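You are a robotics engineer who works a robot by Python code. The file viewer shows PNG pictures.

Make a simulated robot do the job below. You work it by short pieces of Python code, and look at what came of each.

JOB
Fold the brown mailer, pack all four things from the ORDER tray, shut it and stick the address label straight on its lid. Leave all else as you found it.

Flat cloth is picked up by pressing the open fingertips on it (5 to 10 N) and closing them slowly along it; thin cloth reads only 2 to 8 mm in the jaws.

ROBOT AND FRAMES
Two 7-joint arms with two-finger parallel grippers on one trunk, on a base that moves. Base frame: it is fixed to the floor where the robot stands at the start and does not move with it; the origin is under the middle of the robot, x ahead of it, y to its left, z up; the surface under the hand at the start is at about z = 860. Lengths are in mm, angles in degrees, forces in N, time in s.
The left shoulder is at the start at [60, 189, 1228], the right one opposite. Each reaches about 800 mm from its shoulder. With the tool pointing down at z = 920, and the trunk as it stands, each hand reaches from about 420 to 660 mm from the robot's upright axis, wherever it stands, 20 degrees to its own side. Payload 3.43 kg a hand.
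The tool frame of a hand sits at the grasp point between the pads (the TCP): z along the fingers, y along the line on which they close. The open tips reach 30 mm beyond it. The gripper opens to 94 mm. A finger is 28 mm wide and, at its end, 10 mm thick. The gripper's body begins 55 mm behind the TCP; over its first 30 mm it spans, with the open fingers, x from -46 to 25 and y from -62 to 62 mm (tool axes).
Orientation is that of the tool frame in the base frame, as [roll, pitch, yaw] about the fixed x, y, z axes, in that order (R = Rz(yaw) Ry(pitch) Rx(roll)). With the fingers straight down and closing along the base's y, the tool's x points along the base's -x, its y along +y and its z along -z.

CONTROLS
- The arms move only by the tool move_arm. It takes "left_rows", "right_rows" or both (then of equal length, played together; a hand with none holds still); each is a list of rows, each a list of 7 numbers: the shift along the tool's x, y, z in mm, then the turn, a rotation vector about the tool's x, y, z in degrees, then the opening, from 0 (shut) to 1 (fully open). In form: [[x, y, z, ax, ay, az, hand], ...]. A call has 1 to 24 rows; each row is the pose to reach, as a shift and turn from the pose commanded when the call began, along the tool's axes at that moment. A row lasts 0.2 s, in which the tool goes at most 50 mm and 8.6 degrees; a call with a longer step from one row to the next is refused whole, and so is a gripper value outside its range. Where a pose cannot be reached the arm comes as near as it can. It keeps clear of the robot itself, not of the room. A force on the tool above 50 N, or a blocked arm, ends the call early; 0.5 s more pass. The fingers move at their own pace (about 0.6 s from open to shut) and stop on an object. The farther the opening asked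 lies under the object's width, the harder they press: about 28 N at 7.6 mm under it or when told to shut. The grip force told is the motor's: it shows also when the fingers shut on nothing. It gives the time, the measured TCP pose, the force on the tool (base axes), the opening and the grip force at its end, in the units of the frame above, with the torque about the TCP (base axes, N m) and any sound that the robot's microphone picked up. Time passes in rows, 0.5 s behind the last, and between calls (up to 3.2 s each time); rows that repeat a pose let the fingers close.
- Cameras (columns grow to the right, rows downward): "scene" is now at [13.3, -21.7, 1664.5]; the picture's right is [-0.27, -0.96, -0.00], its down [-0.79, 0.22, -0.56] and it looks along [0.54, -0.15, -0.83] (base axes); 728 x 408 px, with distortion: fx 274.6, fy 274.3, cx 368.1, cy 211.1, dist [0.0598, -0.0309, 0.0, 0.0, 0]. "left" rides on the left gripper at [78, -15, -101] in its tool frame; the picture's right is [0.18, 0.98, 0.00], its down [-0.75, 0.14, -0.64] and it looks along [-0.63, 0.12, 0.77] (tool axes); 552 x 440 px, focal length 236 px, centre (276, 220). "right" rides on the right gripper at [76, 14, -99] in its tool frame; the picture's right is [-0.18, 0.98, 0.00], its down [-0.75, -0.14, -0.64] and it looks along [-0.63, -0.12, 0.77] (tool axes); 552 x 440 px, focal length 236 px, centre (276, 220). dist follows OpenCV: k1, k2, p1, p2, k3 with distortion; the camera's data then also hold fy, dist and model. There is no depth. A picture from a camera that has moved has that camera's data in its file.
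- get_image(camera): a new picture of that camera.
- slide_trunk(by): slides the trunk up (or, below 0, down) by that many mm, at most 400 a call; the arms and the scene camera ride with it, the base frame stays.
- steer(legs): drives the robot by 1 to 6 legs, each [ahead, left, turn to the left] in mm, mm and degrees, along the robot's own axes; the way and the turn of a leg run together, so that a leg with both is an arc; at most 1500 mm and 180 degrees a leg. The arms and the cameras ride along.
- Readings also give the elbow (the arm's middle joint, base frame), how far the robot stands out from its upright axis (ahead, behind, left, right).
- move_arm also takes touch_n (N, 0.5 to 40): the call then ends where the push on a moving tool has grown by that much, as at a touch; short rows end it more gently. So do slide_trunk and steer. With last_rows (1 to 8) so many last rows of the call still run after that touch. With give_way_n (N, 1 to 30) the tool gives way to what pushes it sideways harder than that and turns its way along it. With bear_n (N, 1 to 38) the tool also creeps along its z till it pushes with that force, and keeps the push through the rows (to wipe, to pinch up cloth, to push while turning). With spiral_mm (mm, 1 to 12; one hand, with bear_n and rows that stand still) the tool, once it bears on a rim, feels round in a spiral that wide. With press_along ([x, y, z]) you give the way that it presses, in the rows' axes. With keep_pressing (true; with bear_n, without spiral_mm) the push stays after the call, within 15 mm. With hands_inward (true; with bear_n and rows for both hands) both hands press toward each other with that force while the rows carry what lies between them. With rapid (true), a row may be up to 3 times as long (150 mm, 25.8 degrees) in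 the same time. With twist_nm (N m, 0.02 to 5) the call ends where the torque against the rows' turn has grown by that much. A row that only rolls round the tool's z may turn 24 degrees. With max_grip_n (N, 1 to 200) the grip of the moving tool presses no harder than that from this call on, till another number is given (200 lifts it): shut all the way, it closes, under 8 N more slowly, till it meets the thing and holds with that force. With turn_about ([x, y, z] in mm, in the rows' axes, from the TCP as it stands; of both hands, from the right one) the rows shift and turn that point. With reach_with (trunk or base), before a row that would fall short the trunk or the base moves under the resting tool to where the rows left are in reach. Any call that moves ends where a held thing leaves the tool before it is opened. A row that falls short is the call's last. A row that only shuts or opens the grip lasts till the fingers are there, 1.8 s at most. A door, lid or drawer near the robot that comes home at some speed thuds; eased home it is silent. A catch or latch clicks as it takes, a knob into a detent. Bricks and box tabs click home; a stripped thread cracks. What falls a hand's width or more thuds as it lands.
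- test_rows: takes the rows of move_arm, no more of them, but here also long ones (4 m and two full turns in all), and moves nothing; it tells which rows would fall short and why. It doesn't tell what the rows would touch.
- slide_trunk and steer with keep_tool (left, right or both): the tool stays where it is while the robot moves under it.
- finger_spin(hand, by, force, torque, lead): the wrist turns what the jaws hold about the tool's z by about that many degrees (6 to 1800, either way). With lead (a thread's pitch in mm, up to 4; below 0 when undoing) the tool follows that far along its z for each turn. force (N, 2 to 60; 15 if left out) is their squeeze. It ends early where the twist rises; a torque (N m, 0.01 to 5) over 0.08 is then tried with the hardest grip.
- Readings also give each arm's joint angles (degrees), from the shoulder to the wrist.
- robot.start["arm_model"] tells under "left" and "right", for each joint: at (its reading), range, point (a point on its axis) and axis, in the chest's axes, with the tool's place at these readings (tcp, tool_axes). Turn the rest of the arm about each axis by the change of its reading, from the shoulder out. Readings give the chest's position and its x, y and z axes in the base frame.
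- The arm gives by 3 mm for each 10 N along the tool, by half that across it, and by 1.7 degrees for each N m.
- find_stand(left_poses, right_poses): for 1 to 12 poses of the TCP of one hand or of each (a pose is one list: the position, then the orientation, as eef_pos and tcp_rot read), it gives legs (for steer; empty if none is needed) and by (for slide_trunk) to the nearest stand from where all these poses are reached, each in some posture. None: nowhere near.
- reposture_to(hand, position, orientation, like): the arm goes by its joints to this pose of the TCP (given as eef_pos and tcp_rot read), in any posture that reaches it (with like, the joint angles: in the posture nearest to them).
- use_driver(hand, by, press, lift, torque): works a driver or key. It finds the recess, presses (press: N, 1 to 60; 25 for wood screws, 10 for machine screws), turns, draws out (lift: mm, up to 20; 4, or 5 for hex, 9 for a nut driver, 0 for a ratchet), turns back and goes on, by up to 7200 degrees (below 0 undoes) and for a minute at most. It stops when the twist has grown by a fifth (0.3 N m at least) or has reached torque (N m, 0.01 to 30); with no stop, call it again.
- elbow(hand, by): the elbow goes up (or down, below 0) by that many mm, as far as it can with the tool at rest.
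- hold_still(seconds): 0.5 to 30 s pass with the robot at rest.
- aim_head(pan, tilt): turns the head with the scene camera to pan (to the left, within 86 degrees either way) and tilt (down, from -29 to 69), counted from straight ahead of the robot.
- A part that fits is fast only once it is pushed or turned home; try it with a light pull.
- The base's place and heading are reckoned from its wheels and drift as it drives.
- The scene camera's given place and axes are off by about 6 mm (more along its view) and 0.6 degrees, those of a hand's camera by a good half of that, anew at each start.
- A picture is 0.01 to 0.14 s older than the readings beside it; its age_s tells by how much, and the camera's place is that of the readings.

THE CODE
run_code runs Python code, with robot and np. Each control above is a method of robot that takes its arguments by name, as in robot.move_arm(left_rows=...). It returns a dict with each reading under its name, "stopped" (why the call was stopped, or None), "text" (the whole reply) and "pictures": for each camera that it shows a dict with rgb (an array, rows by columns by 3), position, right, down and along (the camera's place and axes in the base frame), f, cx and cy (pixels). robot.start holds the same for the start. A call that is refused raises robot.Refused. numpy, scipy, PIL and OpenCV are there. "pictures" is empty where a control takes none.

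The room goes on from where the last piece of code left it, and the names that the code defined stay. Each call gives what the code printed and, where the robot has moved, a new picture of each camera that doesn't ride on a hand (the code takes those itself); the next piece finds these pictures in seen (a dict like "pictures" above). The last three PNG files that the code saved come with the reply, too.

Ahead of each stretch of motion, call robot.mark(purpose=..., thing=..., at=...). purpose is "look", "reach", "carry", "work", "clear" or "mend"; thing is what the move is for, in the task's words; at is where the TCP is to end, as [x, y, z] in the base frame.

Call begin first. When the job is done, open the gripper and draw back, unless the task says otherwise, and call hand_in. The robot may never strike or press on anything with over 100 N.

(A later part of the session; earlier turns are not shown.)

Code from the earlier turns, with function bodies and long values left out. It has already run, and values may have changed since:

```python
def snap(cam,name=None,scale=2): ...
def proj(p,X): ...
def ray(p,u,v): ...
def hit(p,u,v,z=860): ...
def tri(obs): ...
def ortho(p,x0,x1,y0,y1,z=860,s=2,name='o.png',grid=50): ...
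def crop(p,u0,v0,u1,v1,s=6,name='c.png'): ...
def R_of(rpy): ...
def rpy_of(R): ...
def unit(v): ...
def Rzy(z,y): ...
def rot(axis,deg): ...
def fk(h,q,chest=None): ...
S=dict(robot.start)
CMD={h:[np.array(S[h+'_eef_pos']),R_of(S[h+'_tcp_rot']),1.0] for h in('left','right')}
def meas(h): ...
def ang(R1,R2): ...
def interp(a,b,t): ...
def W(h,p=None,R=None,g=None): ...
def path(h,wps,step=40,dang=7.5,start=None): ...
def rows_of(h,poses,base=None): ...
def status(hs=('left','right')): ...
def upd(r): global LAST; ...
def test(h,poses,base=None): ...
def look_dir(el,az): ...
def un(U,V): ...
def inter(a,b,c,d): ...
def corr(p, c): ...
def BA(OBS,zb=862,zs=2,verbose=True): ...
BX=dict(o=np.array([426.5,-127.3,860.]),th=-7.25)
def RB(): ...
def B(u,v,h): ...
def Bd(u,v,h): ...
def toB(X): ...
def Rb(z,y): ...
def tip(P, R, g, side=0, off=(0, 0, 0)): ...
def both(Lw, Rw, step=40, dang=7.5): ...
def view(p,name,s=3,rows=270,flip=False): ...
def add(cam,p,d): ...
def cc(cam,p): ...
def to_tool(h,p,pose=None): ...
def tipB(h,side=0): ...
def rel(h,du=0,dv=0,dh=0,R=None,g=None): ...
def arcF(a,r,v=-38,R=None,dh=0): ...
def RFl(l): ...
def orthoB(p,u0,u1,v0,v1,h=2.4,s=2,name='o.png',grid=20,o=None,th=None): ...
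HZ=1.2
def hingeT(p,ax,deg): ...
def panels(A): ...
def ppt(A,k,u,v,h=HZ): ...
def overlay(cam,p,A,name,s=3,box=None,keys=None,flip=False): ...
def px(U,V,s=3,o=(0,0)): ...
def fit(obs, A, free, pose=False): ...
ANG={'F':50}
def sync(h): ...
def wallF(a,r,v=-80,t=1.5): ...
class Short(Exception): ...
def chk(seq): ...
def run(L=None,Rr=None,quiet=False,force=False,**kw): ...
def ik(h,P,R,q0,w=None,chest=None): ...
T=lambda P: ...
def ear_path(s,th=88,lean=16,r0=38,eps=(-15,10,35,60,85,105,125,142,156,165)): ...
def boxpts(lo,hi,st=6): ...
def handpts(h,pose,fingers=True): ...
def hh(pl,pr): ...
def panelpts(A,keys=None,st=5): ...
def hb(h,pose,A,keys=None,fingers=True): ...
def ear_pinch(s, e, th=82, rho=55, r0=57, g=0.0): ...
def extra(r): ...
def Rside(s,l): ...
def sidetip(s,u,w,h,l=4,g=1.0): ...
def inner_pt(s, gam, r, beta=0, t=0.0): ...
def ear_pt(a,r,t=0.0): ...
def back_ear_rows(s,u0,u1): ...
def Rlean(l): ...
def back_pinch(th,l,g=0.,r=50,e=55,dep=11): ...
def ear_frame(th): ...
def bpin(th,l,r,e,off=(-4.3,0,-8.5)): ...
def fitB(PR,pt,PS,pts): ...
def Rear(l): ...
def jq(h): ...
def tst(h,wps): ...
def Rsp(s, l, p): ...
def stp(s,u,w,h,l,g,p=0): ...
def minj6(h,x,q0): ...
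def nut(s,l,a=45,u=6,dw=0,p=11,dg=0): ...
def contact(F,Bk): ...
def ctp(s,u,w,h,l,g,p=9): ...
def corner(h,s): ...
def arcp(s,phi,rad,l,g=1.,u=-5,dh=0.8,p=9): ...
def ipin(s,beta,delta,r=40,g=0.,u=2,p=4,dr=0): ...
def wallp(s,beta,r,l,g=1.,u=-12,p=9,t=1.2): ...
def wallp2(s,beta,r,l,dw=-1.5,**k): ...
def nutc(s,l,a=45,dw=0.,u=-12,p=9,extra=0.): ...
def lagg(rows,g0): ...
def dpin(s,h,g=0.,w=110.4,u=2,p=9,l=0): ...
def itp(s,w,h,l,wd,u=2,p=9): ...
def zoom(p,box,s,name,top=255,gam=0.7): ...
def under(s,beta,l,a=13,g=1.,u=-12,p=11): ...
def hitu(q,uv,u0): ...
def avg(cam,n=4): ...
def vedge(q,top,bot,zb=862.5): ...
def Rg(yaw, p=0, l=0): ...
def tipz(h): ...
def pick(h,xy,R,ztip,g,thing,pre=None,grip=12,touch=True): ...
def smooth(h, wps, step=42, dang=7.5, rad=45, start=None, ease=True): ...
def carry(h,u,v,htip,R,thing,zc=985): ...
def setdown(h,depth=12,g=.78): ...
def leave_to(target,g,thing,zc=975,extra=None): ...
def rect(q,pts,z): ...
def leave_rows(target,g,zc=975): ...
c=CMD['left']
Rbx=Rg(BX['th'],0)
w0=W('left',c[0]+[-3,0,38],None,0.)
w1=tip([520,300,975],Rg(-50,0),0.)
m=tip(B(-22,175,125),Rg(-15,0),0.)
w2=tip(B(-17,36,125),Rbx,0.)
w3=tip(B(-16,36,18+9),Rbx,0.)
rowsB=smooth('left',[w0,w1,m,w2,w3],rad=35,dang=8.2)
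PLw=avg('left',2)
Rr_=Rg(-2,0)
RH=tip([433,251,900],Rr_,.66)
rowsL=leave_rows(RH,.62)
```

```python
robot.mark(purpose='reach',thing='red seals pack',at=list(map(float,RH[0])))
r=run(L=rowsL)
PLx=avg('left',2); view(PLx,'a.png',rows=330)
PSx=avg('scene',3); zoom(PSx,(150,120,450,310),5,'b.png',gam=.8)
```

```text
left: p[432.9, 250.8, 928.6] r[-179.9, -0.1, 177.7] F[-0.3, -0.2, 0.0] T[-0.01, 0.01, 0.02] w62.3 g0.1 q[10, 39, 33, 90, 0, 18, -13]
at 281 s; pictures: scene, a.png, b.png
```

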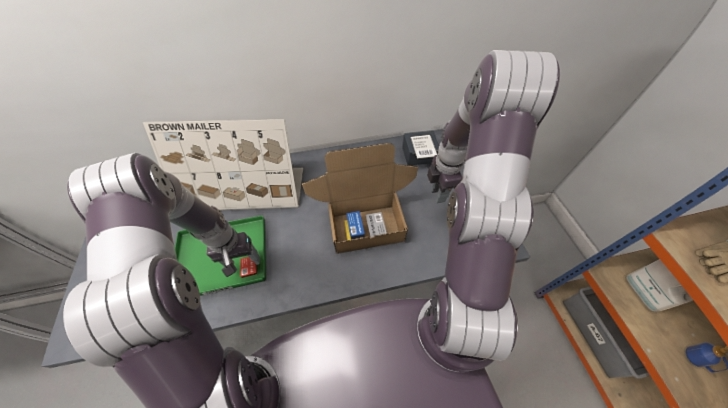

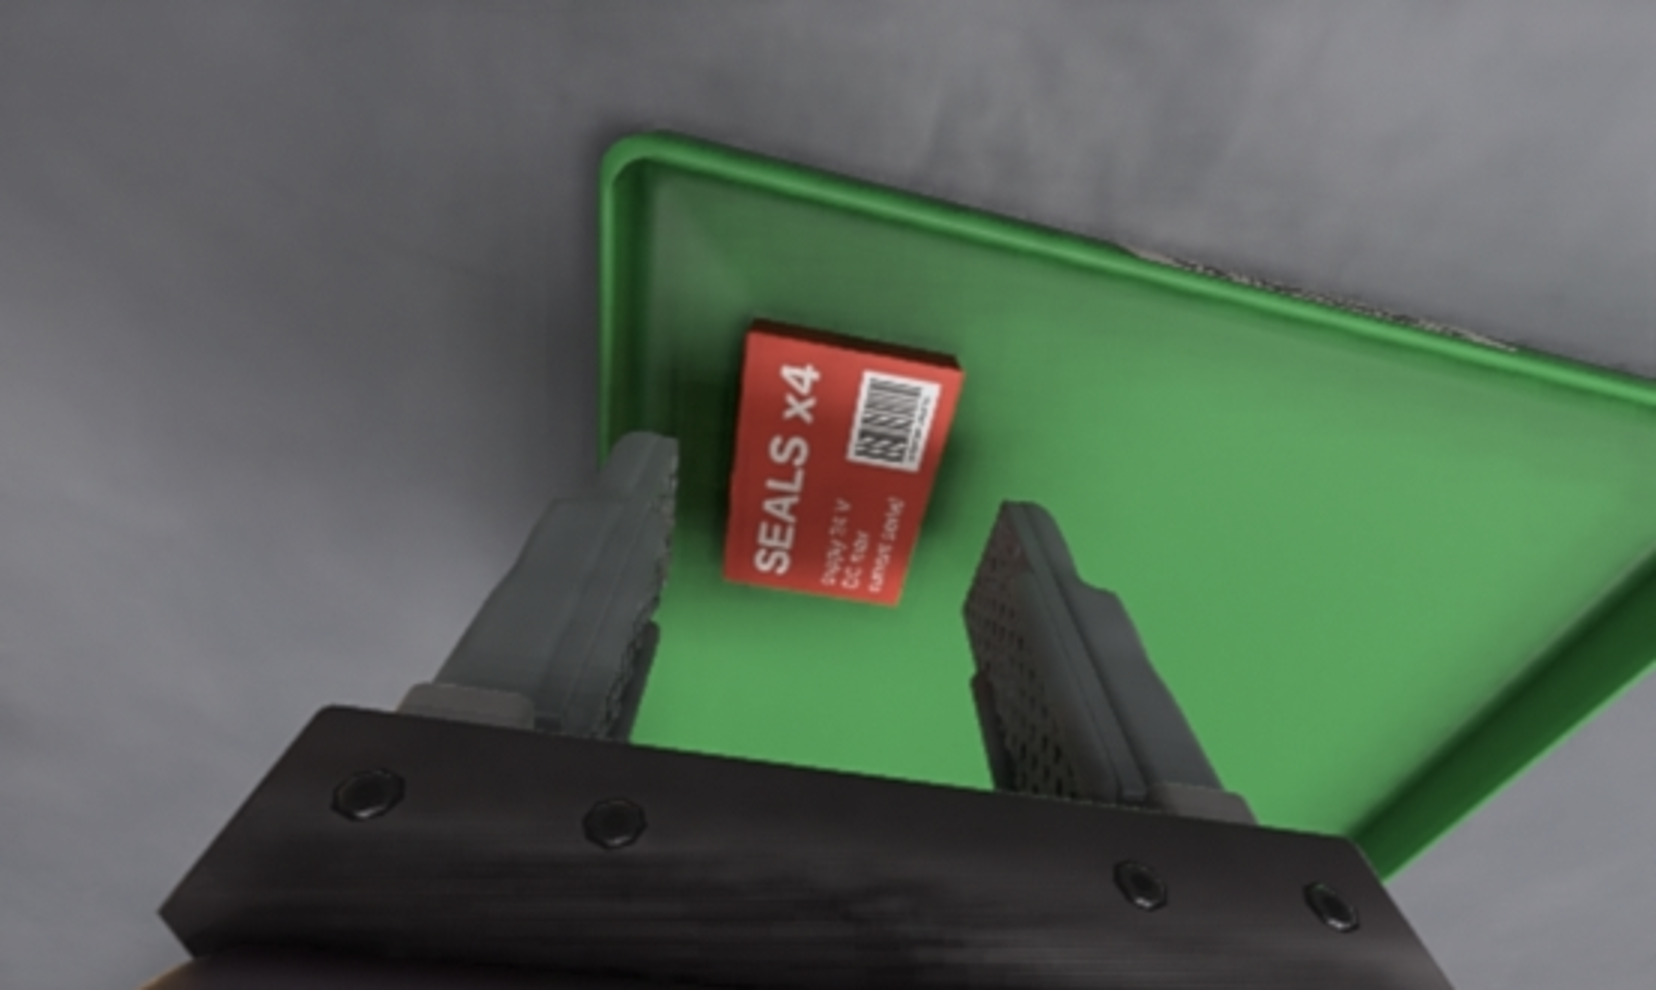

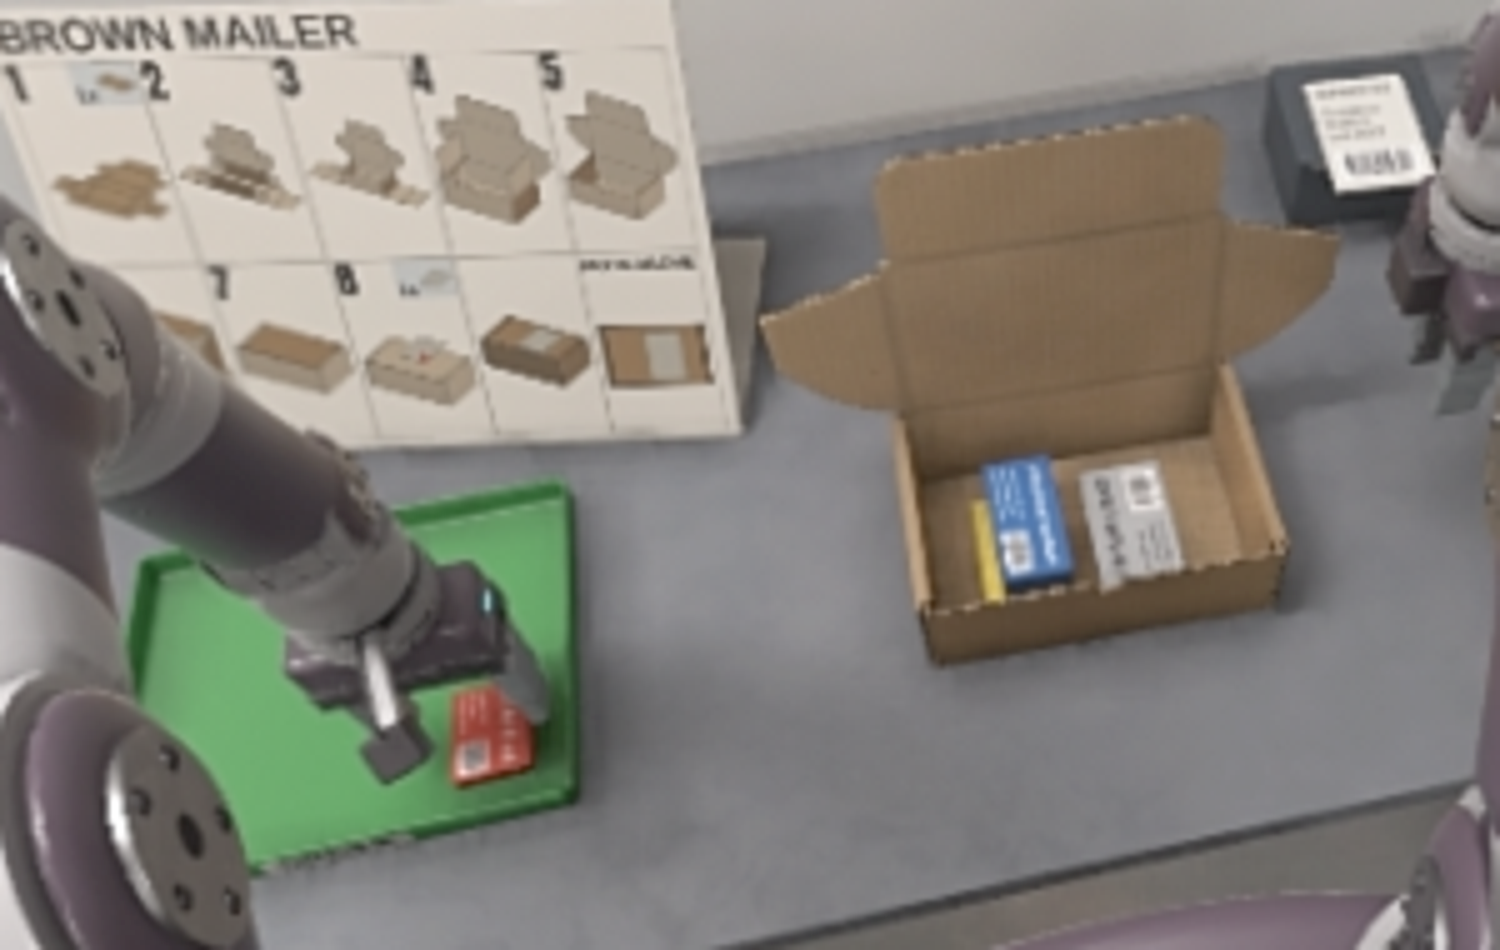

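```python
cr,yr=rect(PLx,[(749,333),(963,372),(898,605),(724,580)],875.3)
print(np.array([hit(PLx,*px(*p),875.3) for p in [(749,333),(963,372),(898,605),(724,580)]]).round(1))
if abs(yr)<8 and np.linalg.norm(cr[:2]-[433,251])<10:
    r=pick('left',cr[:2],Rg(yr,0),866.5,.66,'red seals pack',touch=False)
    print(tipz('left'))
```

```text
[428.8 253.1 875.3] [61.2, 45.5, 61.2, 46.3] -1.4
[[397.7 231.2 875.3]
 [398.8 276.6 875.3]
 [460.  275.5 875.3]
 [458.9 229.2 875.3]]
tips [429.3 254.4 863.5]
 left: p[429.8, 254.3, 894.0] r[-179.8, 0.0, 178.3] F[-0.7, 0.8, 1.3] T[-0.04, 0.0, 0.03] w44.3 g9.7 q[10, 44, 34, 88, 1, 14, -13]
[429.8 254.2 864. ]
at 283 s; pictures: scene
```

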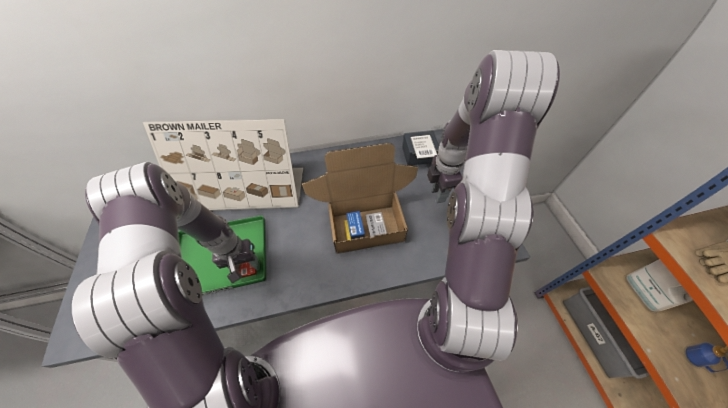

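```python
r=carry('left',-2,-38,16.5,Rbx,'red seals pack')
print(toB(tipz('left')))
if abs(S['left_gripper_width']-44)<3 if 'left_gripper_width' in S else True:
    r=setdown('left',depth=12); status(['left'])
PLy=avg('left',2); view(PLy,'a.png',rows=330)
```

```text
clear 25.3 16
 left: p[457.4, -173.6, 915.7] r[180.0, 0.1, 174.3] F[-0.6, 0.6, -0.2] T[-0.01, -0.03, 0.02] w44.3 g9.8 q[-42, 70, 13, 50, 0, 47, 37]
[ -1.70117376 -39.25591075  25.7       ]
  t 288.6 stopped in row 3 (left hand): the force on the tool changed by as much as was asked; the commanded pose now lies on the row's line, as far along as the tool got
tips [ -3.3 -37.9  16.6] True
 left: p[455.9, -172.1, 906.6] r[180.0, 0.1, 174.3] F[0.1, -1.2, -0.1] T[-0.05, -0.01, -0.04] w44.3 g9.7 q[-42, 71, 13, 49, 0, 47, 37]
at 289 s; pictures: scene, a.png
```

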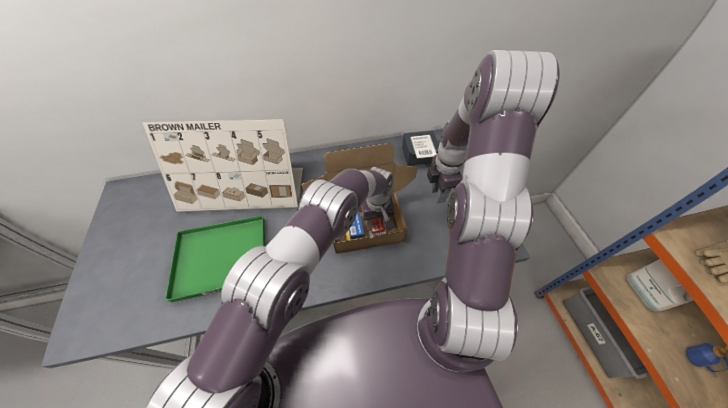

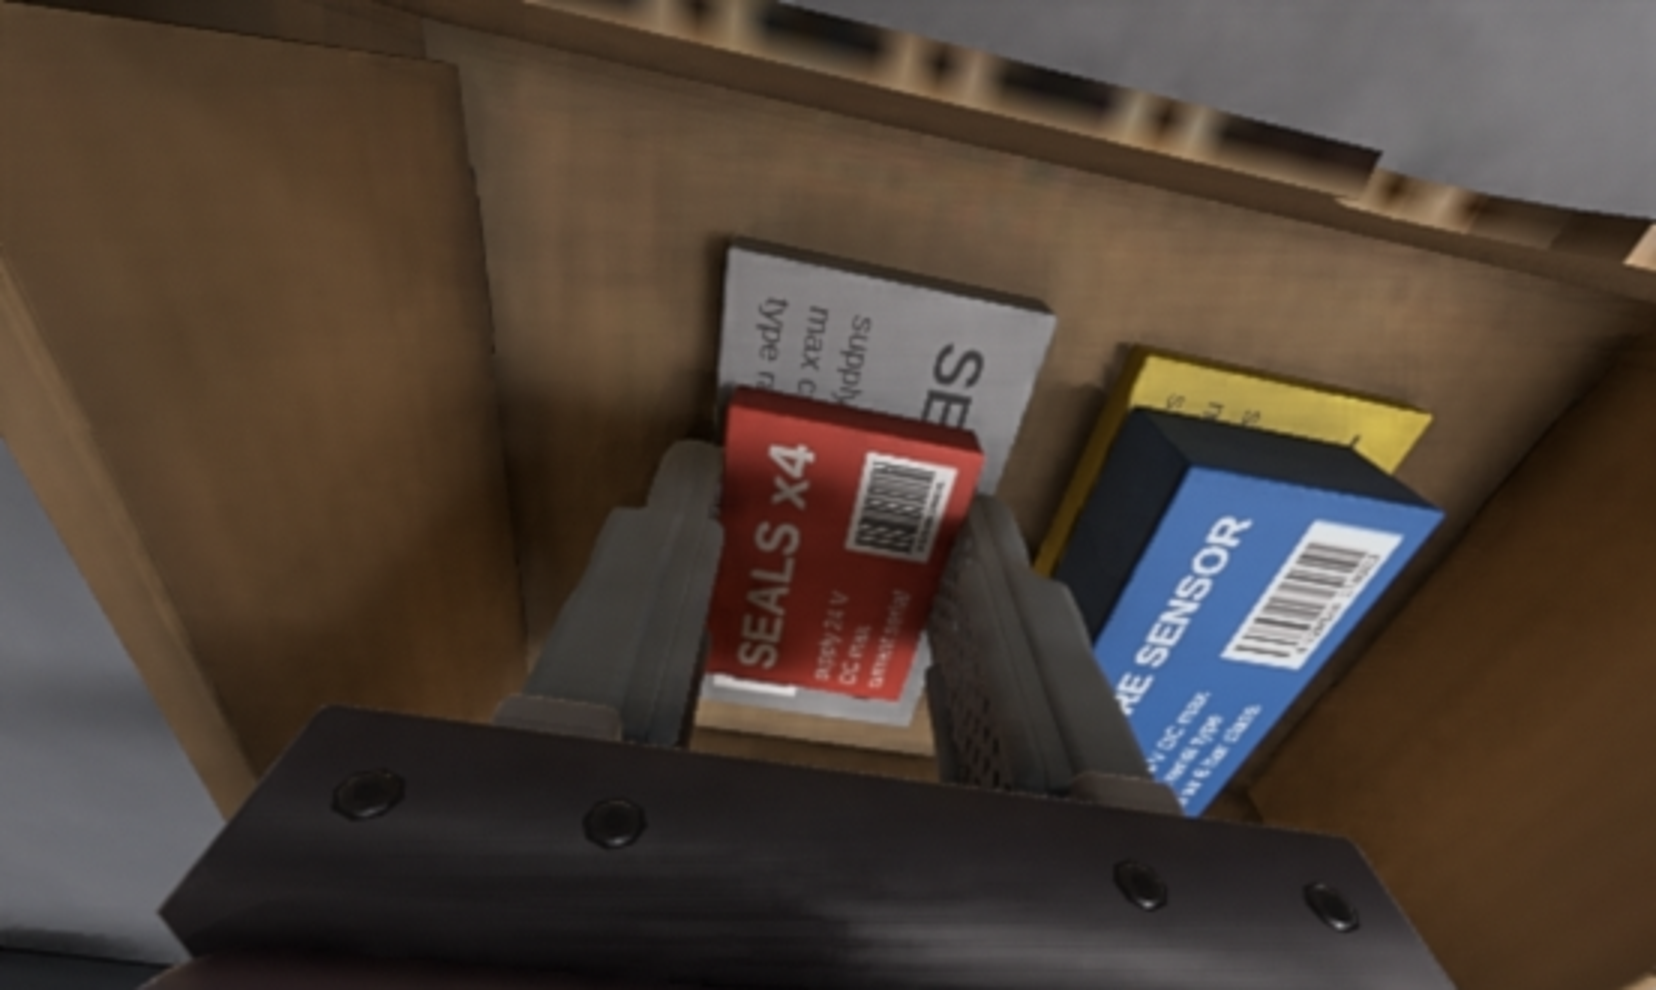

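```python
def fpose(s,th,ph,g,r=95,d=57,A=None,piv=0):
    A=dict(A or ANG); A['lid']=th; k='dL' if s>0 else 'dR'; A[k]=ph
    T=panels(A)[k][0]; P=B(*(T@np.array([154.4+r,s*(102+d),HZ,1]))[:3])
    z=RB()@T[:3,:3]@np.array([-1.,0,0]); x=RB()@T[:3,:3]@np.array([0,s*1.,0])
    if piv: z,x=z*np.cos(np.radians(piv))+x*np.sin(np.radians(piv)), x*np.cos(np.radians(piv))-z*np.sin(np.radians(piv))
    return tip(P,np.column_stack([x,np.cross(z,x),z]),g)
seqa=[(0,0),(0,30),(0,60),(0,92),(15,92),(30,92),(47,92)]
for dz in (100,140,170):
    ch=np.array(S['chest position'])+[0,0,dz]; print('trunk',dz)
    for h,s in(('left',1),('right',-1)):
        q=np.array(S[h+'_joint angles'],float)
        x=fpose(s,0,0,.3,r=135); q,e=ik(h,x[0],x[1],q,chest=ch); print(' ',h,'pre',q.round(0),round(e,1))
        for th,ph in seqa:
            x=fpose(s,th,ph,0); q,e=ik(h,x[0],x[1],q,chest=ch); print(' ',h,th,ph,q.round(0),round(e,1))
for th,ph in seqa:
    A=dict(ANG,lid=th,dL=ph,dR=ph); l=fpose(1,th,ph,0); r_=fpose(-1,th,ph,0)
    print(th,ph,toB(l[0]).round(0),'hh',round(hh(l,r_)),'lid/tuck',round(hb('left',l,A,['lid','tuck'])),'walls',round(hb('left',l,A,['F','sL','oL'])))
```

```text
trunk 100
  left pre [-19.  56.  13.  59.   0.  53. -77.] 0.0
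  left 0 0 [-19.  60.  14.  58.   0.  50. -77.] 0.0
  left 0 30 [-21.  54.  18.  65.   0.  44. -45.] 0.0
  left 0 60 [-24.  51.  20.  69.   1.  41. -12.] 0.0
  left 0 92 [-27.  52.  19.  68.   1.  42.  23.] 0.0
  left 15 92 [-32.  36.  40.  77. -22.  17.  48.] 0.0
  left 30 92 [-37.  11.  95.  42. -65.  16.  94.] 0.1
  left 47 92 [ -44.   22.   95.   48. -128.   35.  165.] 0.0
  right pre [ 13.  62. -17.  94.  -0.  41. -98.] 0.0
  right 0 0 [ 13.  67. -15.  92.  -0.  37. -98.] 0.0
  right 0 30 [ 13.  62. -13. 101.  -0.  32. -67.] 0.0
  right 0 60 [ 10.  59. -12. 107.  -0.  27. -35.] 0.0
  right 0 92 [  6.  58. -11. 109.   0.  26.   1.] 0.0
  right 15 92 [  7.  53.  -4. 125.  -2.  -7.   3.] 0.0
  right 30 92 [  7.  56.   5. 133.  -1. -42.   2.] 0.0
  right 47 92 [  7.  68.  16. 128.  -1. -79.   1.] 0.0
trunk 140
  left pre [-19.  60.  14.  57.   0.  50. -77.] 0.0
  left 0 0 [-19.  66.  14.  54.   0.  47. -77.] 0.0
  left 0 30 [-21.  59.  19.  62.   0.  41. -45.] 0.0
  left 0 60 [-24.  56.  21.  66.   1.  38. -12.] 0.0
  left 0 92 [-27.  57.  20.  65.   1.  39.  23.] 0.0
  left 15 92 [-32.  40.  46.  69. -24.  15.  51.] 0.0
  left 30 92 [-37.  21.  95.  35. -75.  15. 105.] 0.1
  left 47 92 [ -44.   33.   95.   38. -129.   35.  166.] 0.0
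  right pre [ 13.  67. -15.  92.  -0.  37. -98.] 0.0
  right 0 0 [ 13.  72. -14.  90.  -0.  34. -98.] 0.0
  right 0 30 [ 13.  68. -12.  98.  -0.  28. -67.] 0.0
  right 0 60 [ 10.  65. -11. 104.  -0.  23. -35.] 0.0
  right 0 92 [  6.  64. -10. 106.   0.  22.   1.] 0.0
  right 15 92 [  7.  59.  -3. 121.  -1. -11.   2.] 0.0
  right 30 92 [  7.  63.   6. 127.  -1. -45.   2.] 0.0
  right 47 92 [  7.  76.  16. 122.  -1. -79.   1.] 0.0
trunk 170
  left pre [-19.  64.  14.  55.   0.  48. -77.] 0.0
  left 0 0 [-19.  71.  14.  51.   0.  46. -77.] 0.0
  left 0 30 [-21.  64.  19.  59.   0.  40. -45.] 0.0
  left 0 60 [-24.  61.  21.  63.   1.  37. -12.] 0.0
  left 0 92 [-27.  61.  20.  62.   1.  37.  23.] 0.0
  left 15 92 [-32.  43.  50.  62. -26.  14.  52.] 0.0
  left 30 92 [-37.  29.  95.  28. -79.  15. 109.] 0.1
  left 47 92 [ -44.   42.   95.   28. -129.   35.  166.] 0.0
  right pre [ 13.  71. -15.  90.  -0.  35. -98.] 0.0
  right 0 0 [ 13.  76. -14.  87.  -0.  32. -98.] 0.0
  right 0 30 [ 13.  72. -11.  95.  -0.  26. -67.] 0.0
  right 0 60 [ 10.  69. -10. 101.  -0.  21. -35.] 0.0
  right 0 92 [  6.  68.  -9. 103.   0.  19.   1.] 0.0
  right 15 92 [  7.  64.  -2. 118.  -1. -14.   2.] 0.0
  right 30 92 [  7.  68.   7. 123.  -1. -47.   2.] 0.0
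  right 47 92 [  7.  82.  15. 116.  -1. -79.   1.] 0.0
0 0 [ 76. 159. 210.] hh 226 lid/tuck 15 walls 100
0 30 [ 47. 151. 210.] hh 155 lid/tuck 14 walls 98
0 60 [ 26. 131. 211.] hh 97 lid/tuck 13 walls 95
0 92 [ 19. 100. 211.] hh 61 lid/tuck 9 walls 95
15 92 [-12. 100. 192.] hh 61 lid/tuck 9 walls 74
30 92 [-37. 100. 167.] hh 61 lid/tuck 9 walls 48
47 92 [-56. 100. 131.] hh 61 lid/tuck 9 walls 14
at 289 s; pictures: none, as the robot has not moved
```

```python
c=CMD['left']; o=W('left',c[0]+[0,0,1.5],None,.6)
robot.mark(purpose='clear',thing='red seals pack',at=list(map(float,o[0]+[0,0,150])))
run(L=[o,o],quiet=True)
r=robot.slide_trunk(by=150); upd(r); print(r['text'][:900]); sync('left'); sync('right'); status()
PSy=avg('scene',4); overlay('scene',PSy,ANG,'b.png',s=6,box=(260,100,500,290))
PLz=avg('left',2); view(PLz,'a.png',rows=330)
```

```text
t: 291.7
left_eef_pos: [457.2, -172.6, 1056.1]
left_tcp_rot: [179.9, 0.1, 174.3]
left_contact_force: [0.3, -0.4, 0.1]
left_torque: [0.02, -0.02, -0.04]
left_gripper_width: 56.3
left_finger_force: 0.0
left_joint angles: [-42.3, 70.9, 12.5, 49.7, -0.1, 46.8, 36.7]
left_elbow: [288.3, -20.7, 1422.3]
right_eef_pos: [430.0, -352.5, 1187.7]
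right_tcp_rot: [-179.7, -0.7, -95.6]
right_contact_force: [-0.9, 0.3, 0.2]
right_torque: [0.03, 0.0, -0.01]
right_gripper_width: 28.6
right_finger_force: 0.0
right_joint angles: [23.5, 46.9, -14.1, 116.6, -1.2, 29.8, -106.9]
right_elbow: [271.1, -282.5, 1609.0]
trunk travel left (down, up): [-961.0, 29.0]
robot x, y, heading: [0.9, 1.8, -0.2]
stands out: [511.0, 230.0, 279.0, 455.0]
chest position: [3.2, -3.4, 1386.7]
chest axes: [[1.0, 0.0, -0.0022], [0.0, 1.0, 0.0017], [0.0022, -0.0017, 1.0]]
head pan, tilt: [-15.7, 55.6]
stops so far: 2, the hardest at 8
 left: p[457.2, -172.6, 1056.1] r[179.9, 0.1, 174.3] F[0.3, -0.4, 0.1] T[0.02, -0.02, -0.04] w56.3 g0.0 q[-42, 71, 12, 50, 0, 47, 37]
 right: p[430.0, -352.5, 1187.7] r[-179.7, -0.7, -95.6] F[-0.9, 0.3, 0.2] T[0.03, 0.0, -0.01] w28.6 g0.0 q[24, 47, -14, 117, -1, 30, -107]
at 292 s; pictures: scene, b.png, a.png
```

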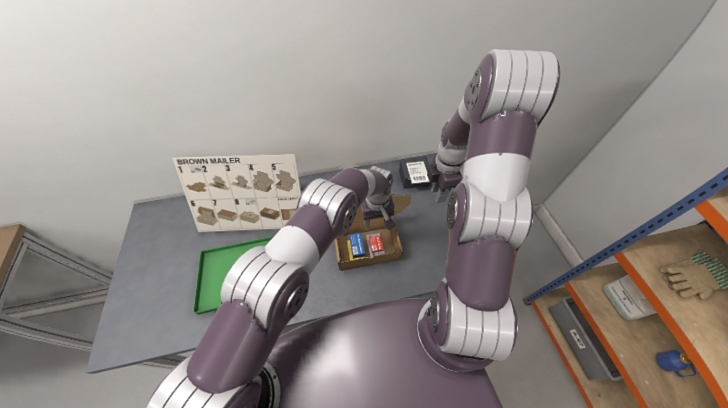

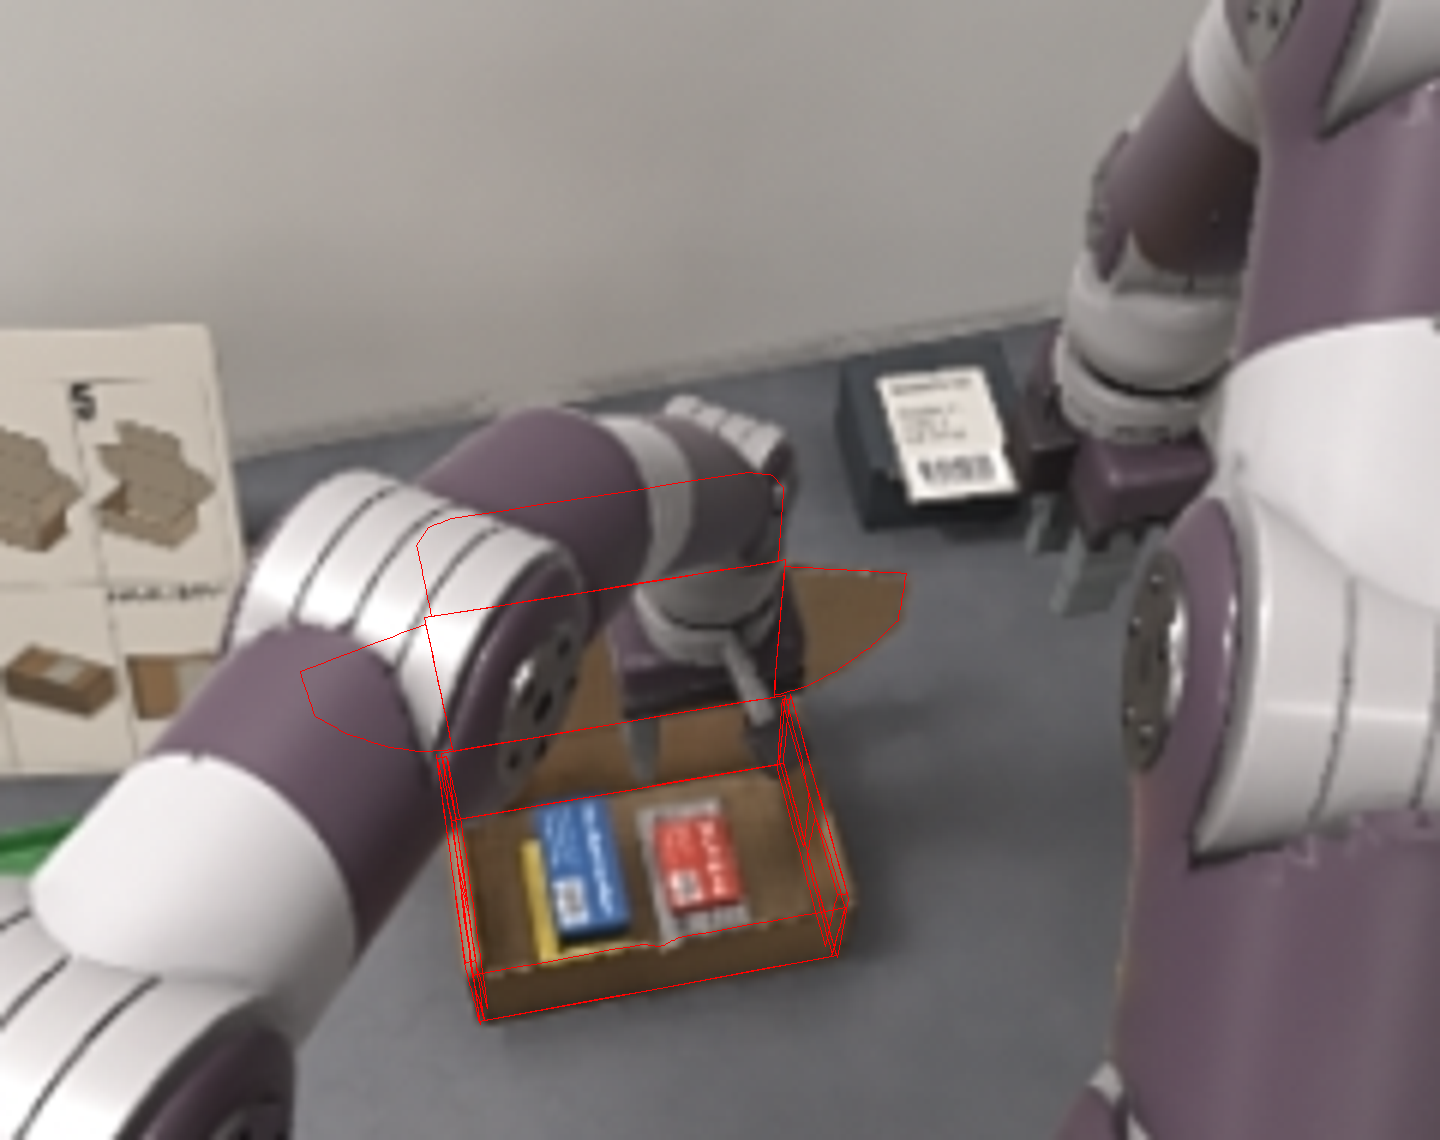

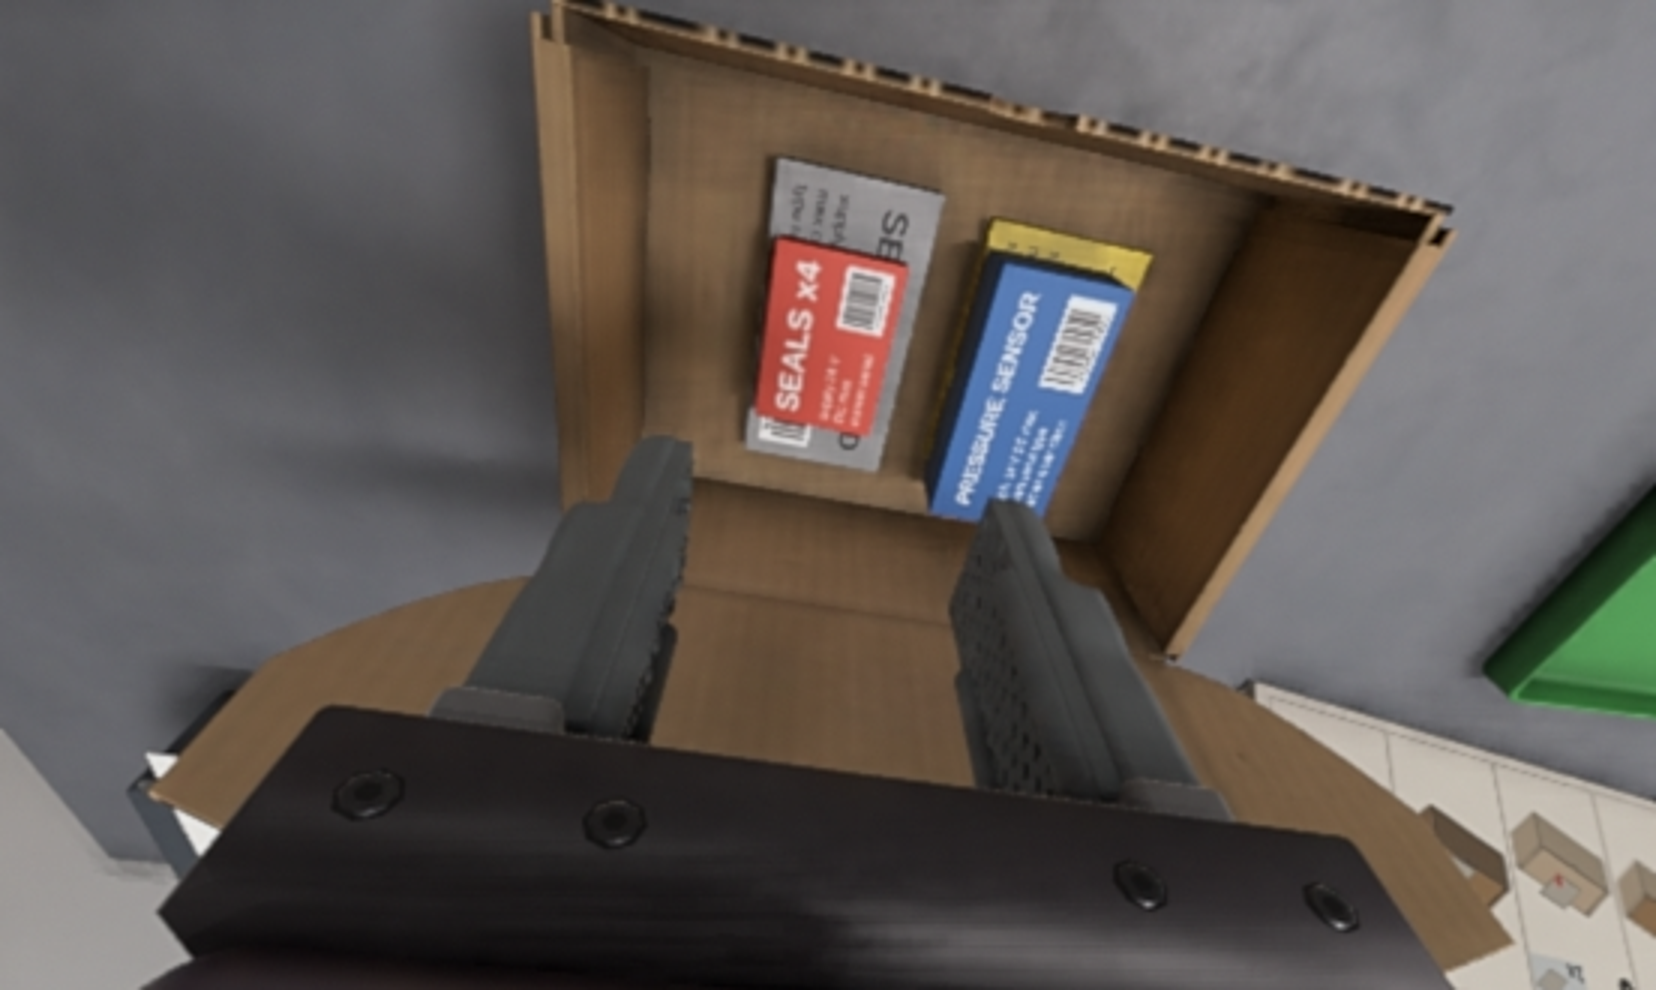

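```python
overlay('left',PLz,ANG,'a.png',s=3,box=(0,0,552,330))
def flap_plan(th_end=46,ph=92):
    out={}
    for h,s in(('left',1),('right',-1)):
        out[h]=[fpose(s,0,0,.3,r=140),fpose(s,0,0,.3)]+[fpose(s,0,p,0) for p in np.linspace(0,ph,7)[1:]]+[fpose(s,t,ph,0) for t in np.linspace(0,th_end,11)[1:]]
    return out
fp=flap_plan()
mid=tip(B(0,110,205),Rg(BX['th']-45,0),.4)
print(robot.test_rows(left_rows=rows_of('left',[mid]+fp['left']),right_rows=rows_of('right',[fp['right'][0]]+fp['right']))['text'])
```

```text
every row is in reach
at 292 s; pictures: scene, a.png
```

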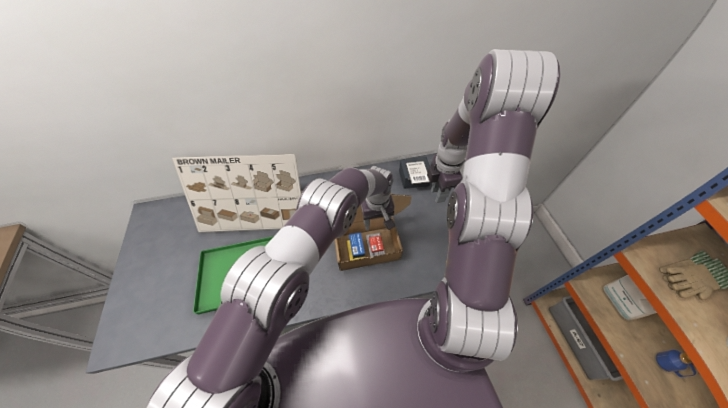

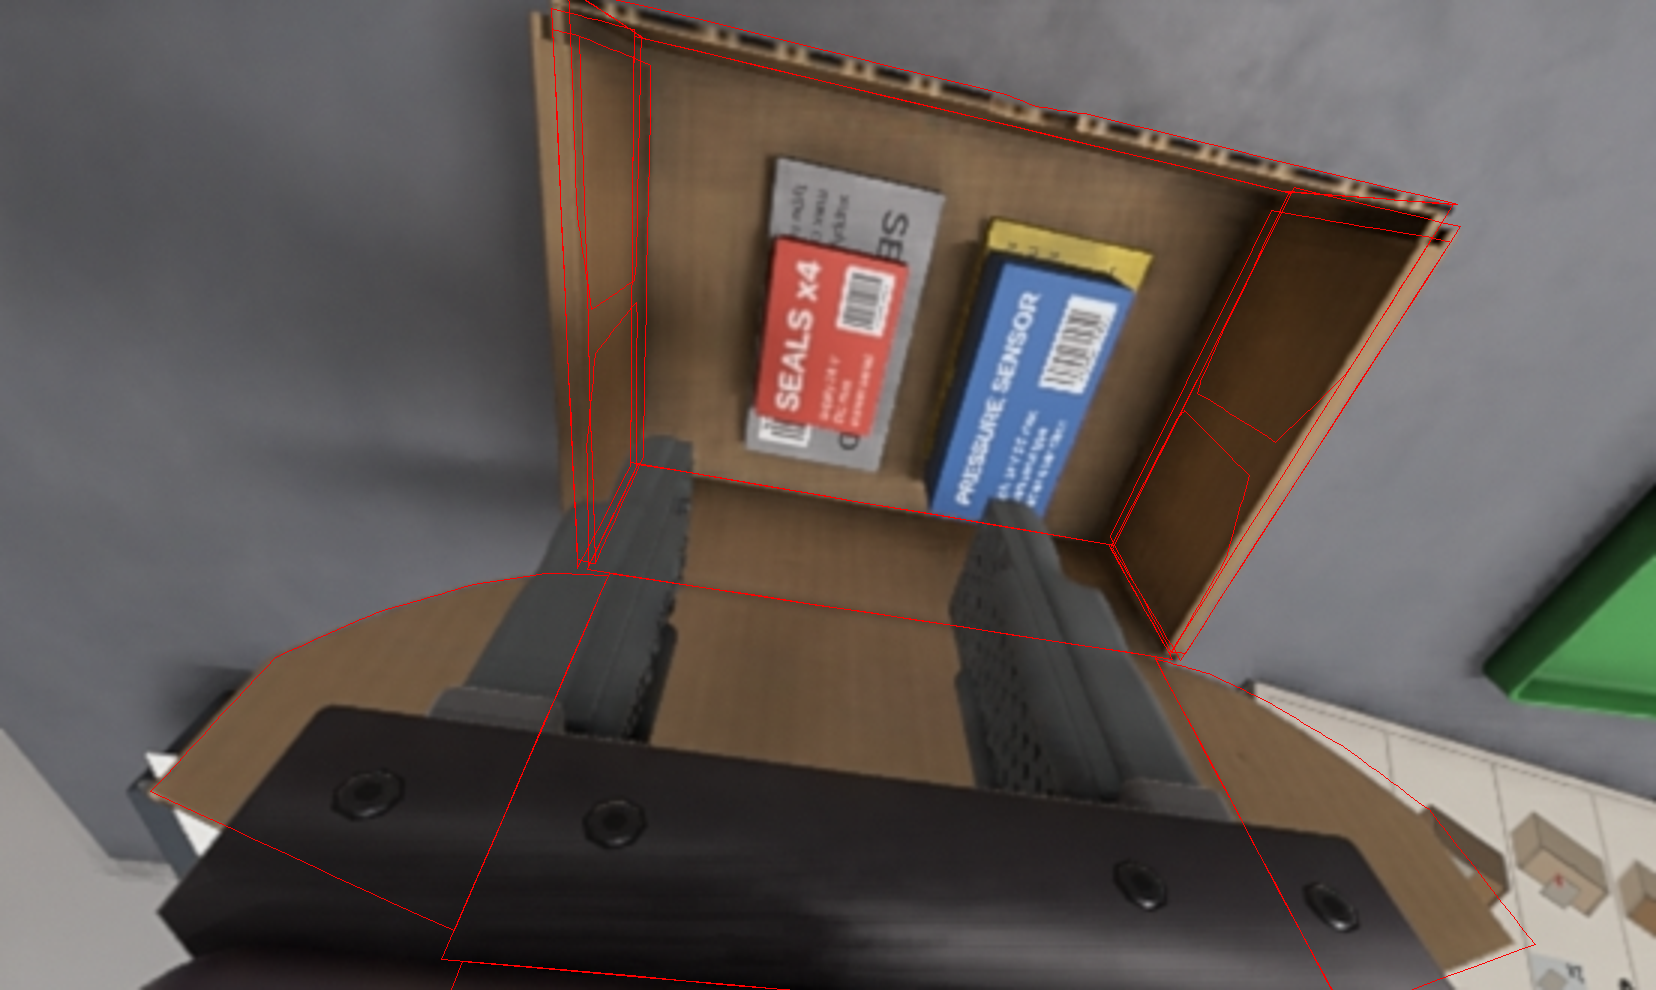

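```python
PLz=avg('left',6)
zoom(PLz,(160,0,260,180),7,'a.png',top=200,gam=.8); zoom(PLz,(350,50,500,230),7,'b.png',top=200,gam=.6)
q=cc('left',PLz)
for n,p,z in [('R outer front',(531,12),946),('R inner front',(573,45),946),('R outer rear',(564,505),946),('F right end',(556,2),945),('F left end',(1452,208),945),('L outer front',(1456,233),946),('L inner front',(1428,243),946),('L outer rear',(1179,655),946),('L inner rear',(1166,650),946),('R foot f',(649,66),863),('R foot r',(643,440),863),('L foot f',(1272,205),863),('L foot r',(1105,535),863)]:
    print(n,toB(hit(q,*px(*p),z)).round(1))
```

```text
R outer front [ -71.1 -116.7   86. ]
R inner front [ -67.2 -107.9   86. ]
R outer rear [  48.2 -115.7   86. ]
F right end [ -73.7 -111.5   85. ]
F left end [-75.7 107.3  85. ]
L outer front [-71.1 111.5  86. ]
L inner front [-67.8 106.1  86. ]
L outer rear [ 69.6 109.8  86. ]
L inner rear [ 68.2 103.9  86. ]
R foot f [ -64.6 -107.4    3. ]
R foot r [  58.8 -107.1    3. ]
L foot f [-66.6 106.9   3. ]
L foot r [ 65.7 104.8   3. ]
at 292 s; pictures: a.png, b.png
```

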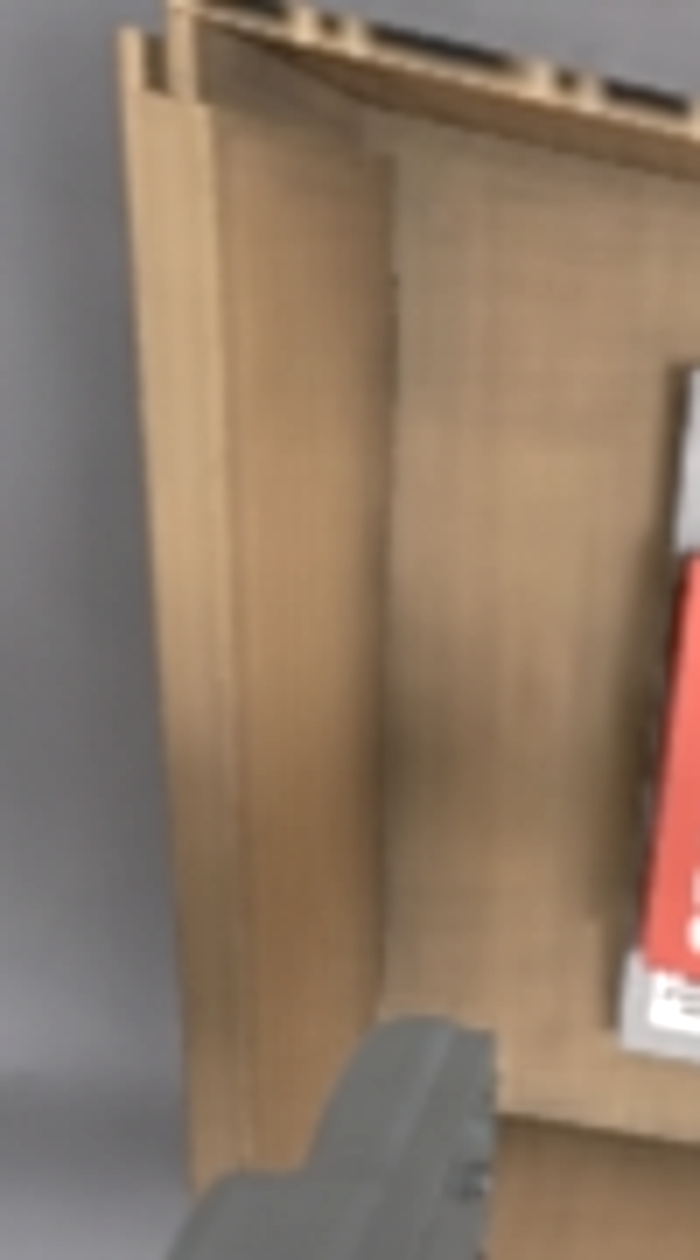

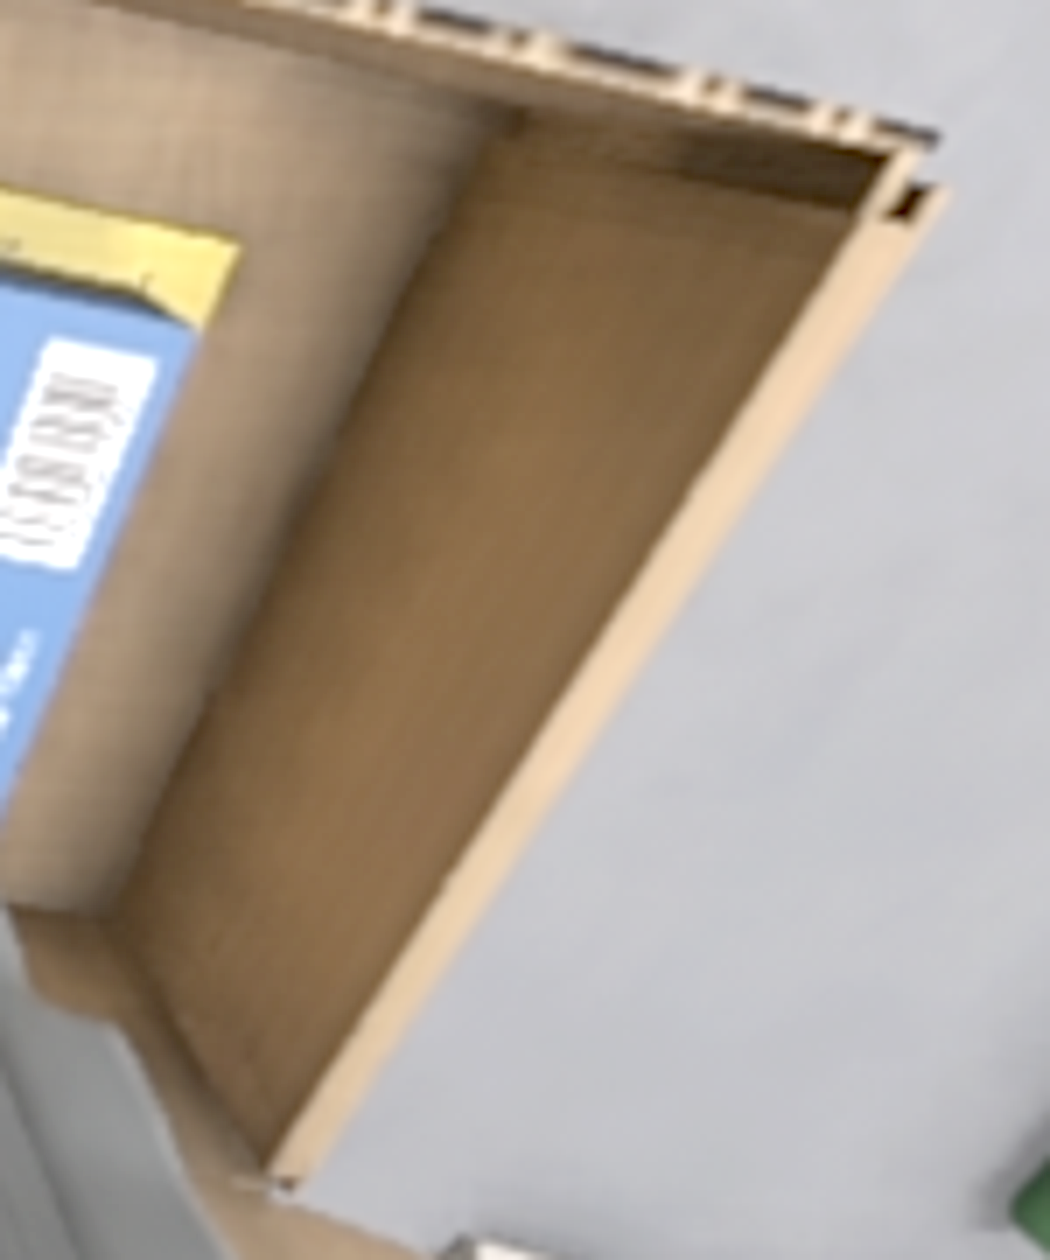

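```python
BX['o']=BX['o']+Bd(0,-1,0)
pl=fpose(1,0,0,.34,r=135,d=58); pr=fpose(-1,0,0,.34,r=135,d=58)
Lr=smooth('left',[tip(B(-8,120,205),Rg(BX['th']-55,0),.4),tip(B(10,172,222),Rg(BX['th']-85,0),.34),pl],rad=50,dang=8)
n=len(Lr); ss=np.r_[0.5,np.ones(n-2),.5].cumsum()/(n-1)
Rw=smooth('right',[tip(B(50,-175,245),pr[1],.34),pr],step=200,dang=90,ease=False)
def resample(rows,n,start):
    P=[start]+rows; d=np.r_[0,np.cumsum([np.linalg.norm(b[0]-a[0])+ang(a[1],b[1])*2+1e-6 for a,b in zip(P[:-1],P[1:])])]
    t=np.arange(1,n+1)/n; t=(t*t*(3-2*t)*.5+t*.5)*d[-1]; out=[]
    for s in t:
        i=int(np.clip(np.searchsorted(d,s-1e-9)-1,0,len(P)-2)); out.append(interp(P[i],P[i+1],min(1,(s-d[i])/(d[i+1]-d[i]))))
    return out
Rrr=resample(smooth('right',[tip(B(55,-178,248),pr[1],.34),pr],step=5,ease=False),n,CMD['right'])
K=['lid','tuck','dL','dR','B','sL','sR']
cl=[int(hb('left',x,ANG,K)) for x in Lr]; cr_=[int(hb('right',x,ANG,K)) for x in Rrr]; ch=[int(hh(a,b)) for a,b in zip(Lr,Rrr)]
print(n,cl,cr_,ch)
if min(cl)>=12 and min(cr_)>=12 and min(ch)>30:
    robot.mark(purpose='reach',thing='dust flaps of the mailer lid',at=list(map(float,pl[0])))
    run(L=Lr,Rr=Rrr,max_grip_n=200)
    PL1=avg('left',3); PR1=avg('right',3)
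    overlay('left',PL1,ANG,'a.png',s=3,box=(0,0,552,300)); overlay('right',PR1,ANG,'b.png',s=3,box=(0,0,552,300))
```

```text
13 [28, 21, 15, 10, 9, 7, 13, 19, 26, 31, 33, 18, 22] [116, 109, 101, 93, 83, 73, 63, 53, 44, 36, 29, 24, 22] [88, 95, 105, 118, 134, 152, 169, 187, 205, 222, 235, 233, 228]
at 292 s; pictures: none, as the robot has not moved
```

```python
Lr=smooth('left',[tip(B(-26,100,205),Rg(BX['th']-48,0),.4),tip(B(2,170,224),Rg(BX['th']-84,0),.34),pl],rad=50,dang=8)
n=len(Lr); Rrr=resample(smooth('right',[tip(B(55,-178,248),pr[1],.34),pr],step=5,ease=False),n,CMD['right'])
cl=[int(hb('left',x,ANG,K)) for x in Lr]; cr_=[int(hb('right',x,ANG,K)) for x in Rrr]; ch=[int(hh(a,b)) for a,b in zip(Lr,Rrr)]
print(n,cl,cr_,ch)
if min(cl)>=14 and min(cr_)>=12 and min(ch)>30:
    robot.mark(purpose='reach',thing='dust flaps of the mailer lid',at=list(map(float,pl[0])))
    run(L=Lr,Rr=Rrr,max_grip_n=200)
    PL1=avg('left',3); PR1=avg('right',3)
    overlay('left',PL1,ANG,'a.png',s=3,box=(0,0,552,300)); overlay('right',PR1,ANG,'b.png',s=3,box=(0,0,552,300))
```

```text
13 [30, 26, 23, 21, 23, 21, 22, 25, 28, 32, 33, 18, 22] [116, 109, 101, 93, 83, 73, 63, 53, 44, 36, 29, 24, 22] [87, 95, 105, 118, 134, 151, 168, 186, 204, 221, 234, 232, 228]
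 left: p[553.1, 16.6, 1110.6] r[-178.7, 0.5, 84.6] F[0.4, 0.1, 0.3] T[0.0, -0.01, 0.02] w32.5 g0.1 q[-19, 60, 15, 57, 1, 48, -77]
 right: p[521.8, -303.4, 1110.6] r[179.0, -0.1, -95.6] F[0.3, 0.0, 0.3] T[0.04, -0.02, -0.02] w30.8 g0.1 q[14, 66, -14, 92, 0, 36, -98]
at 296 s; pictures: scene, a.png, b.png
```

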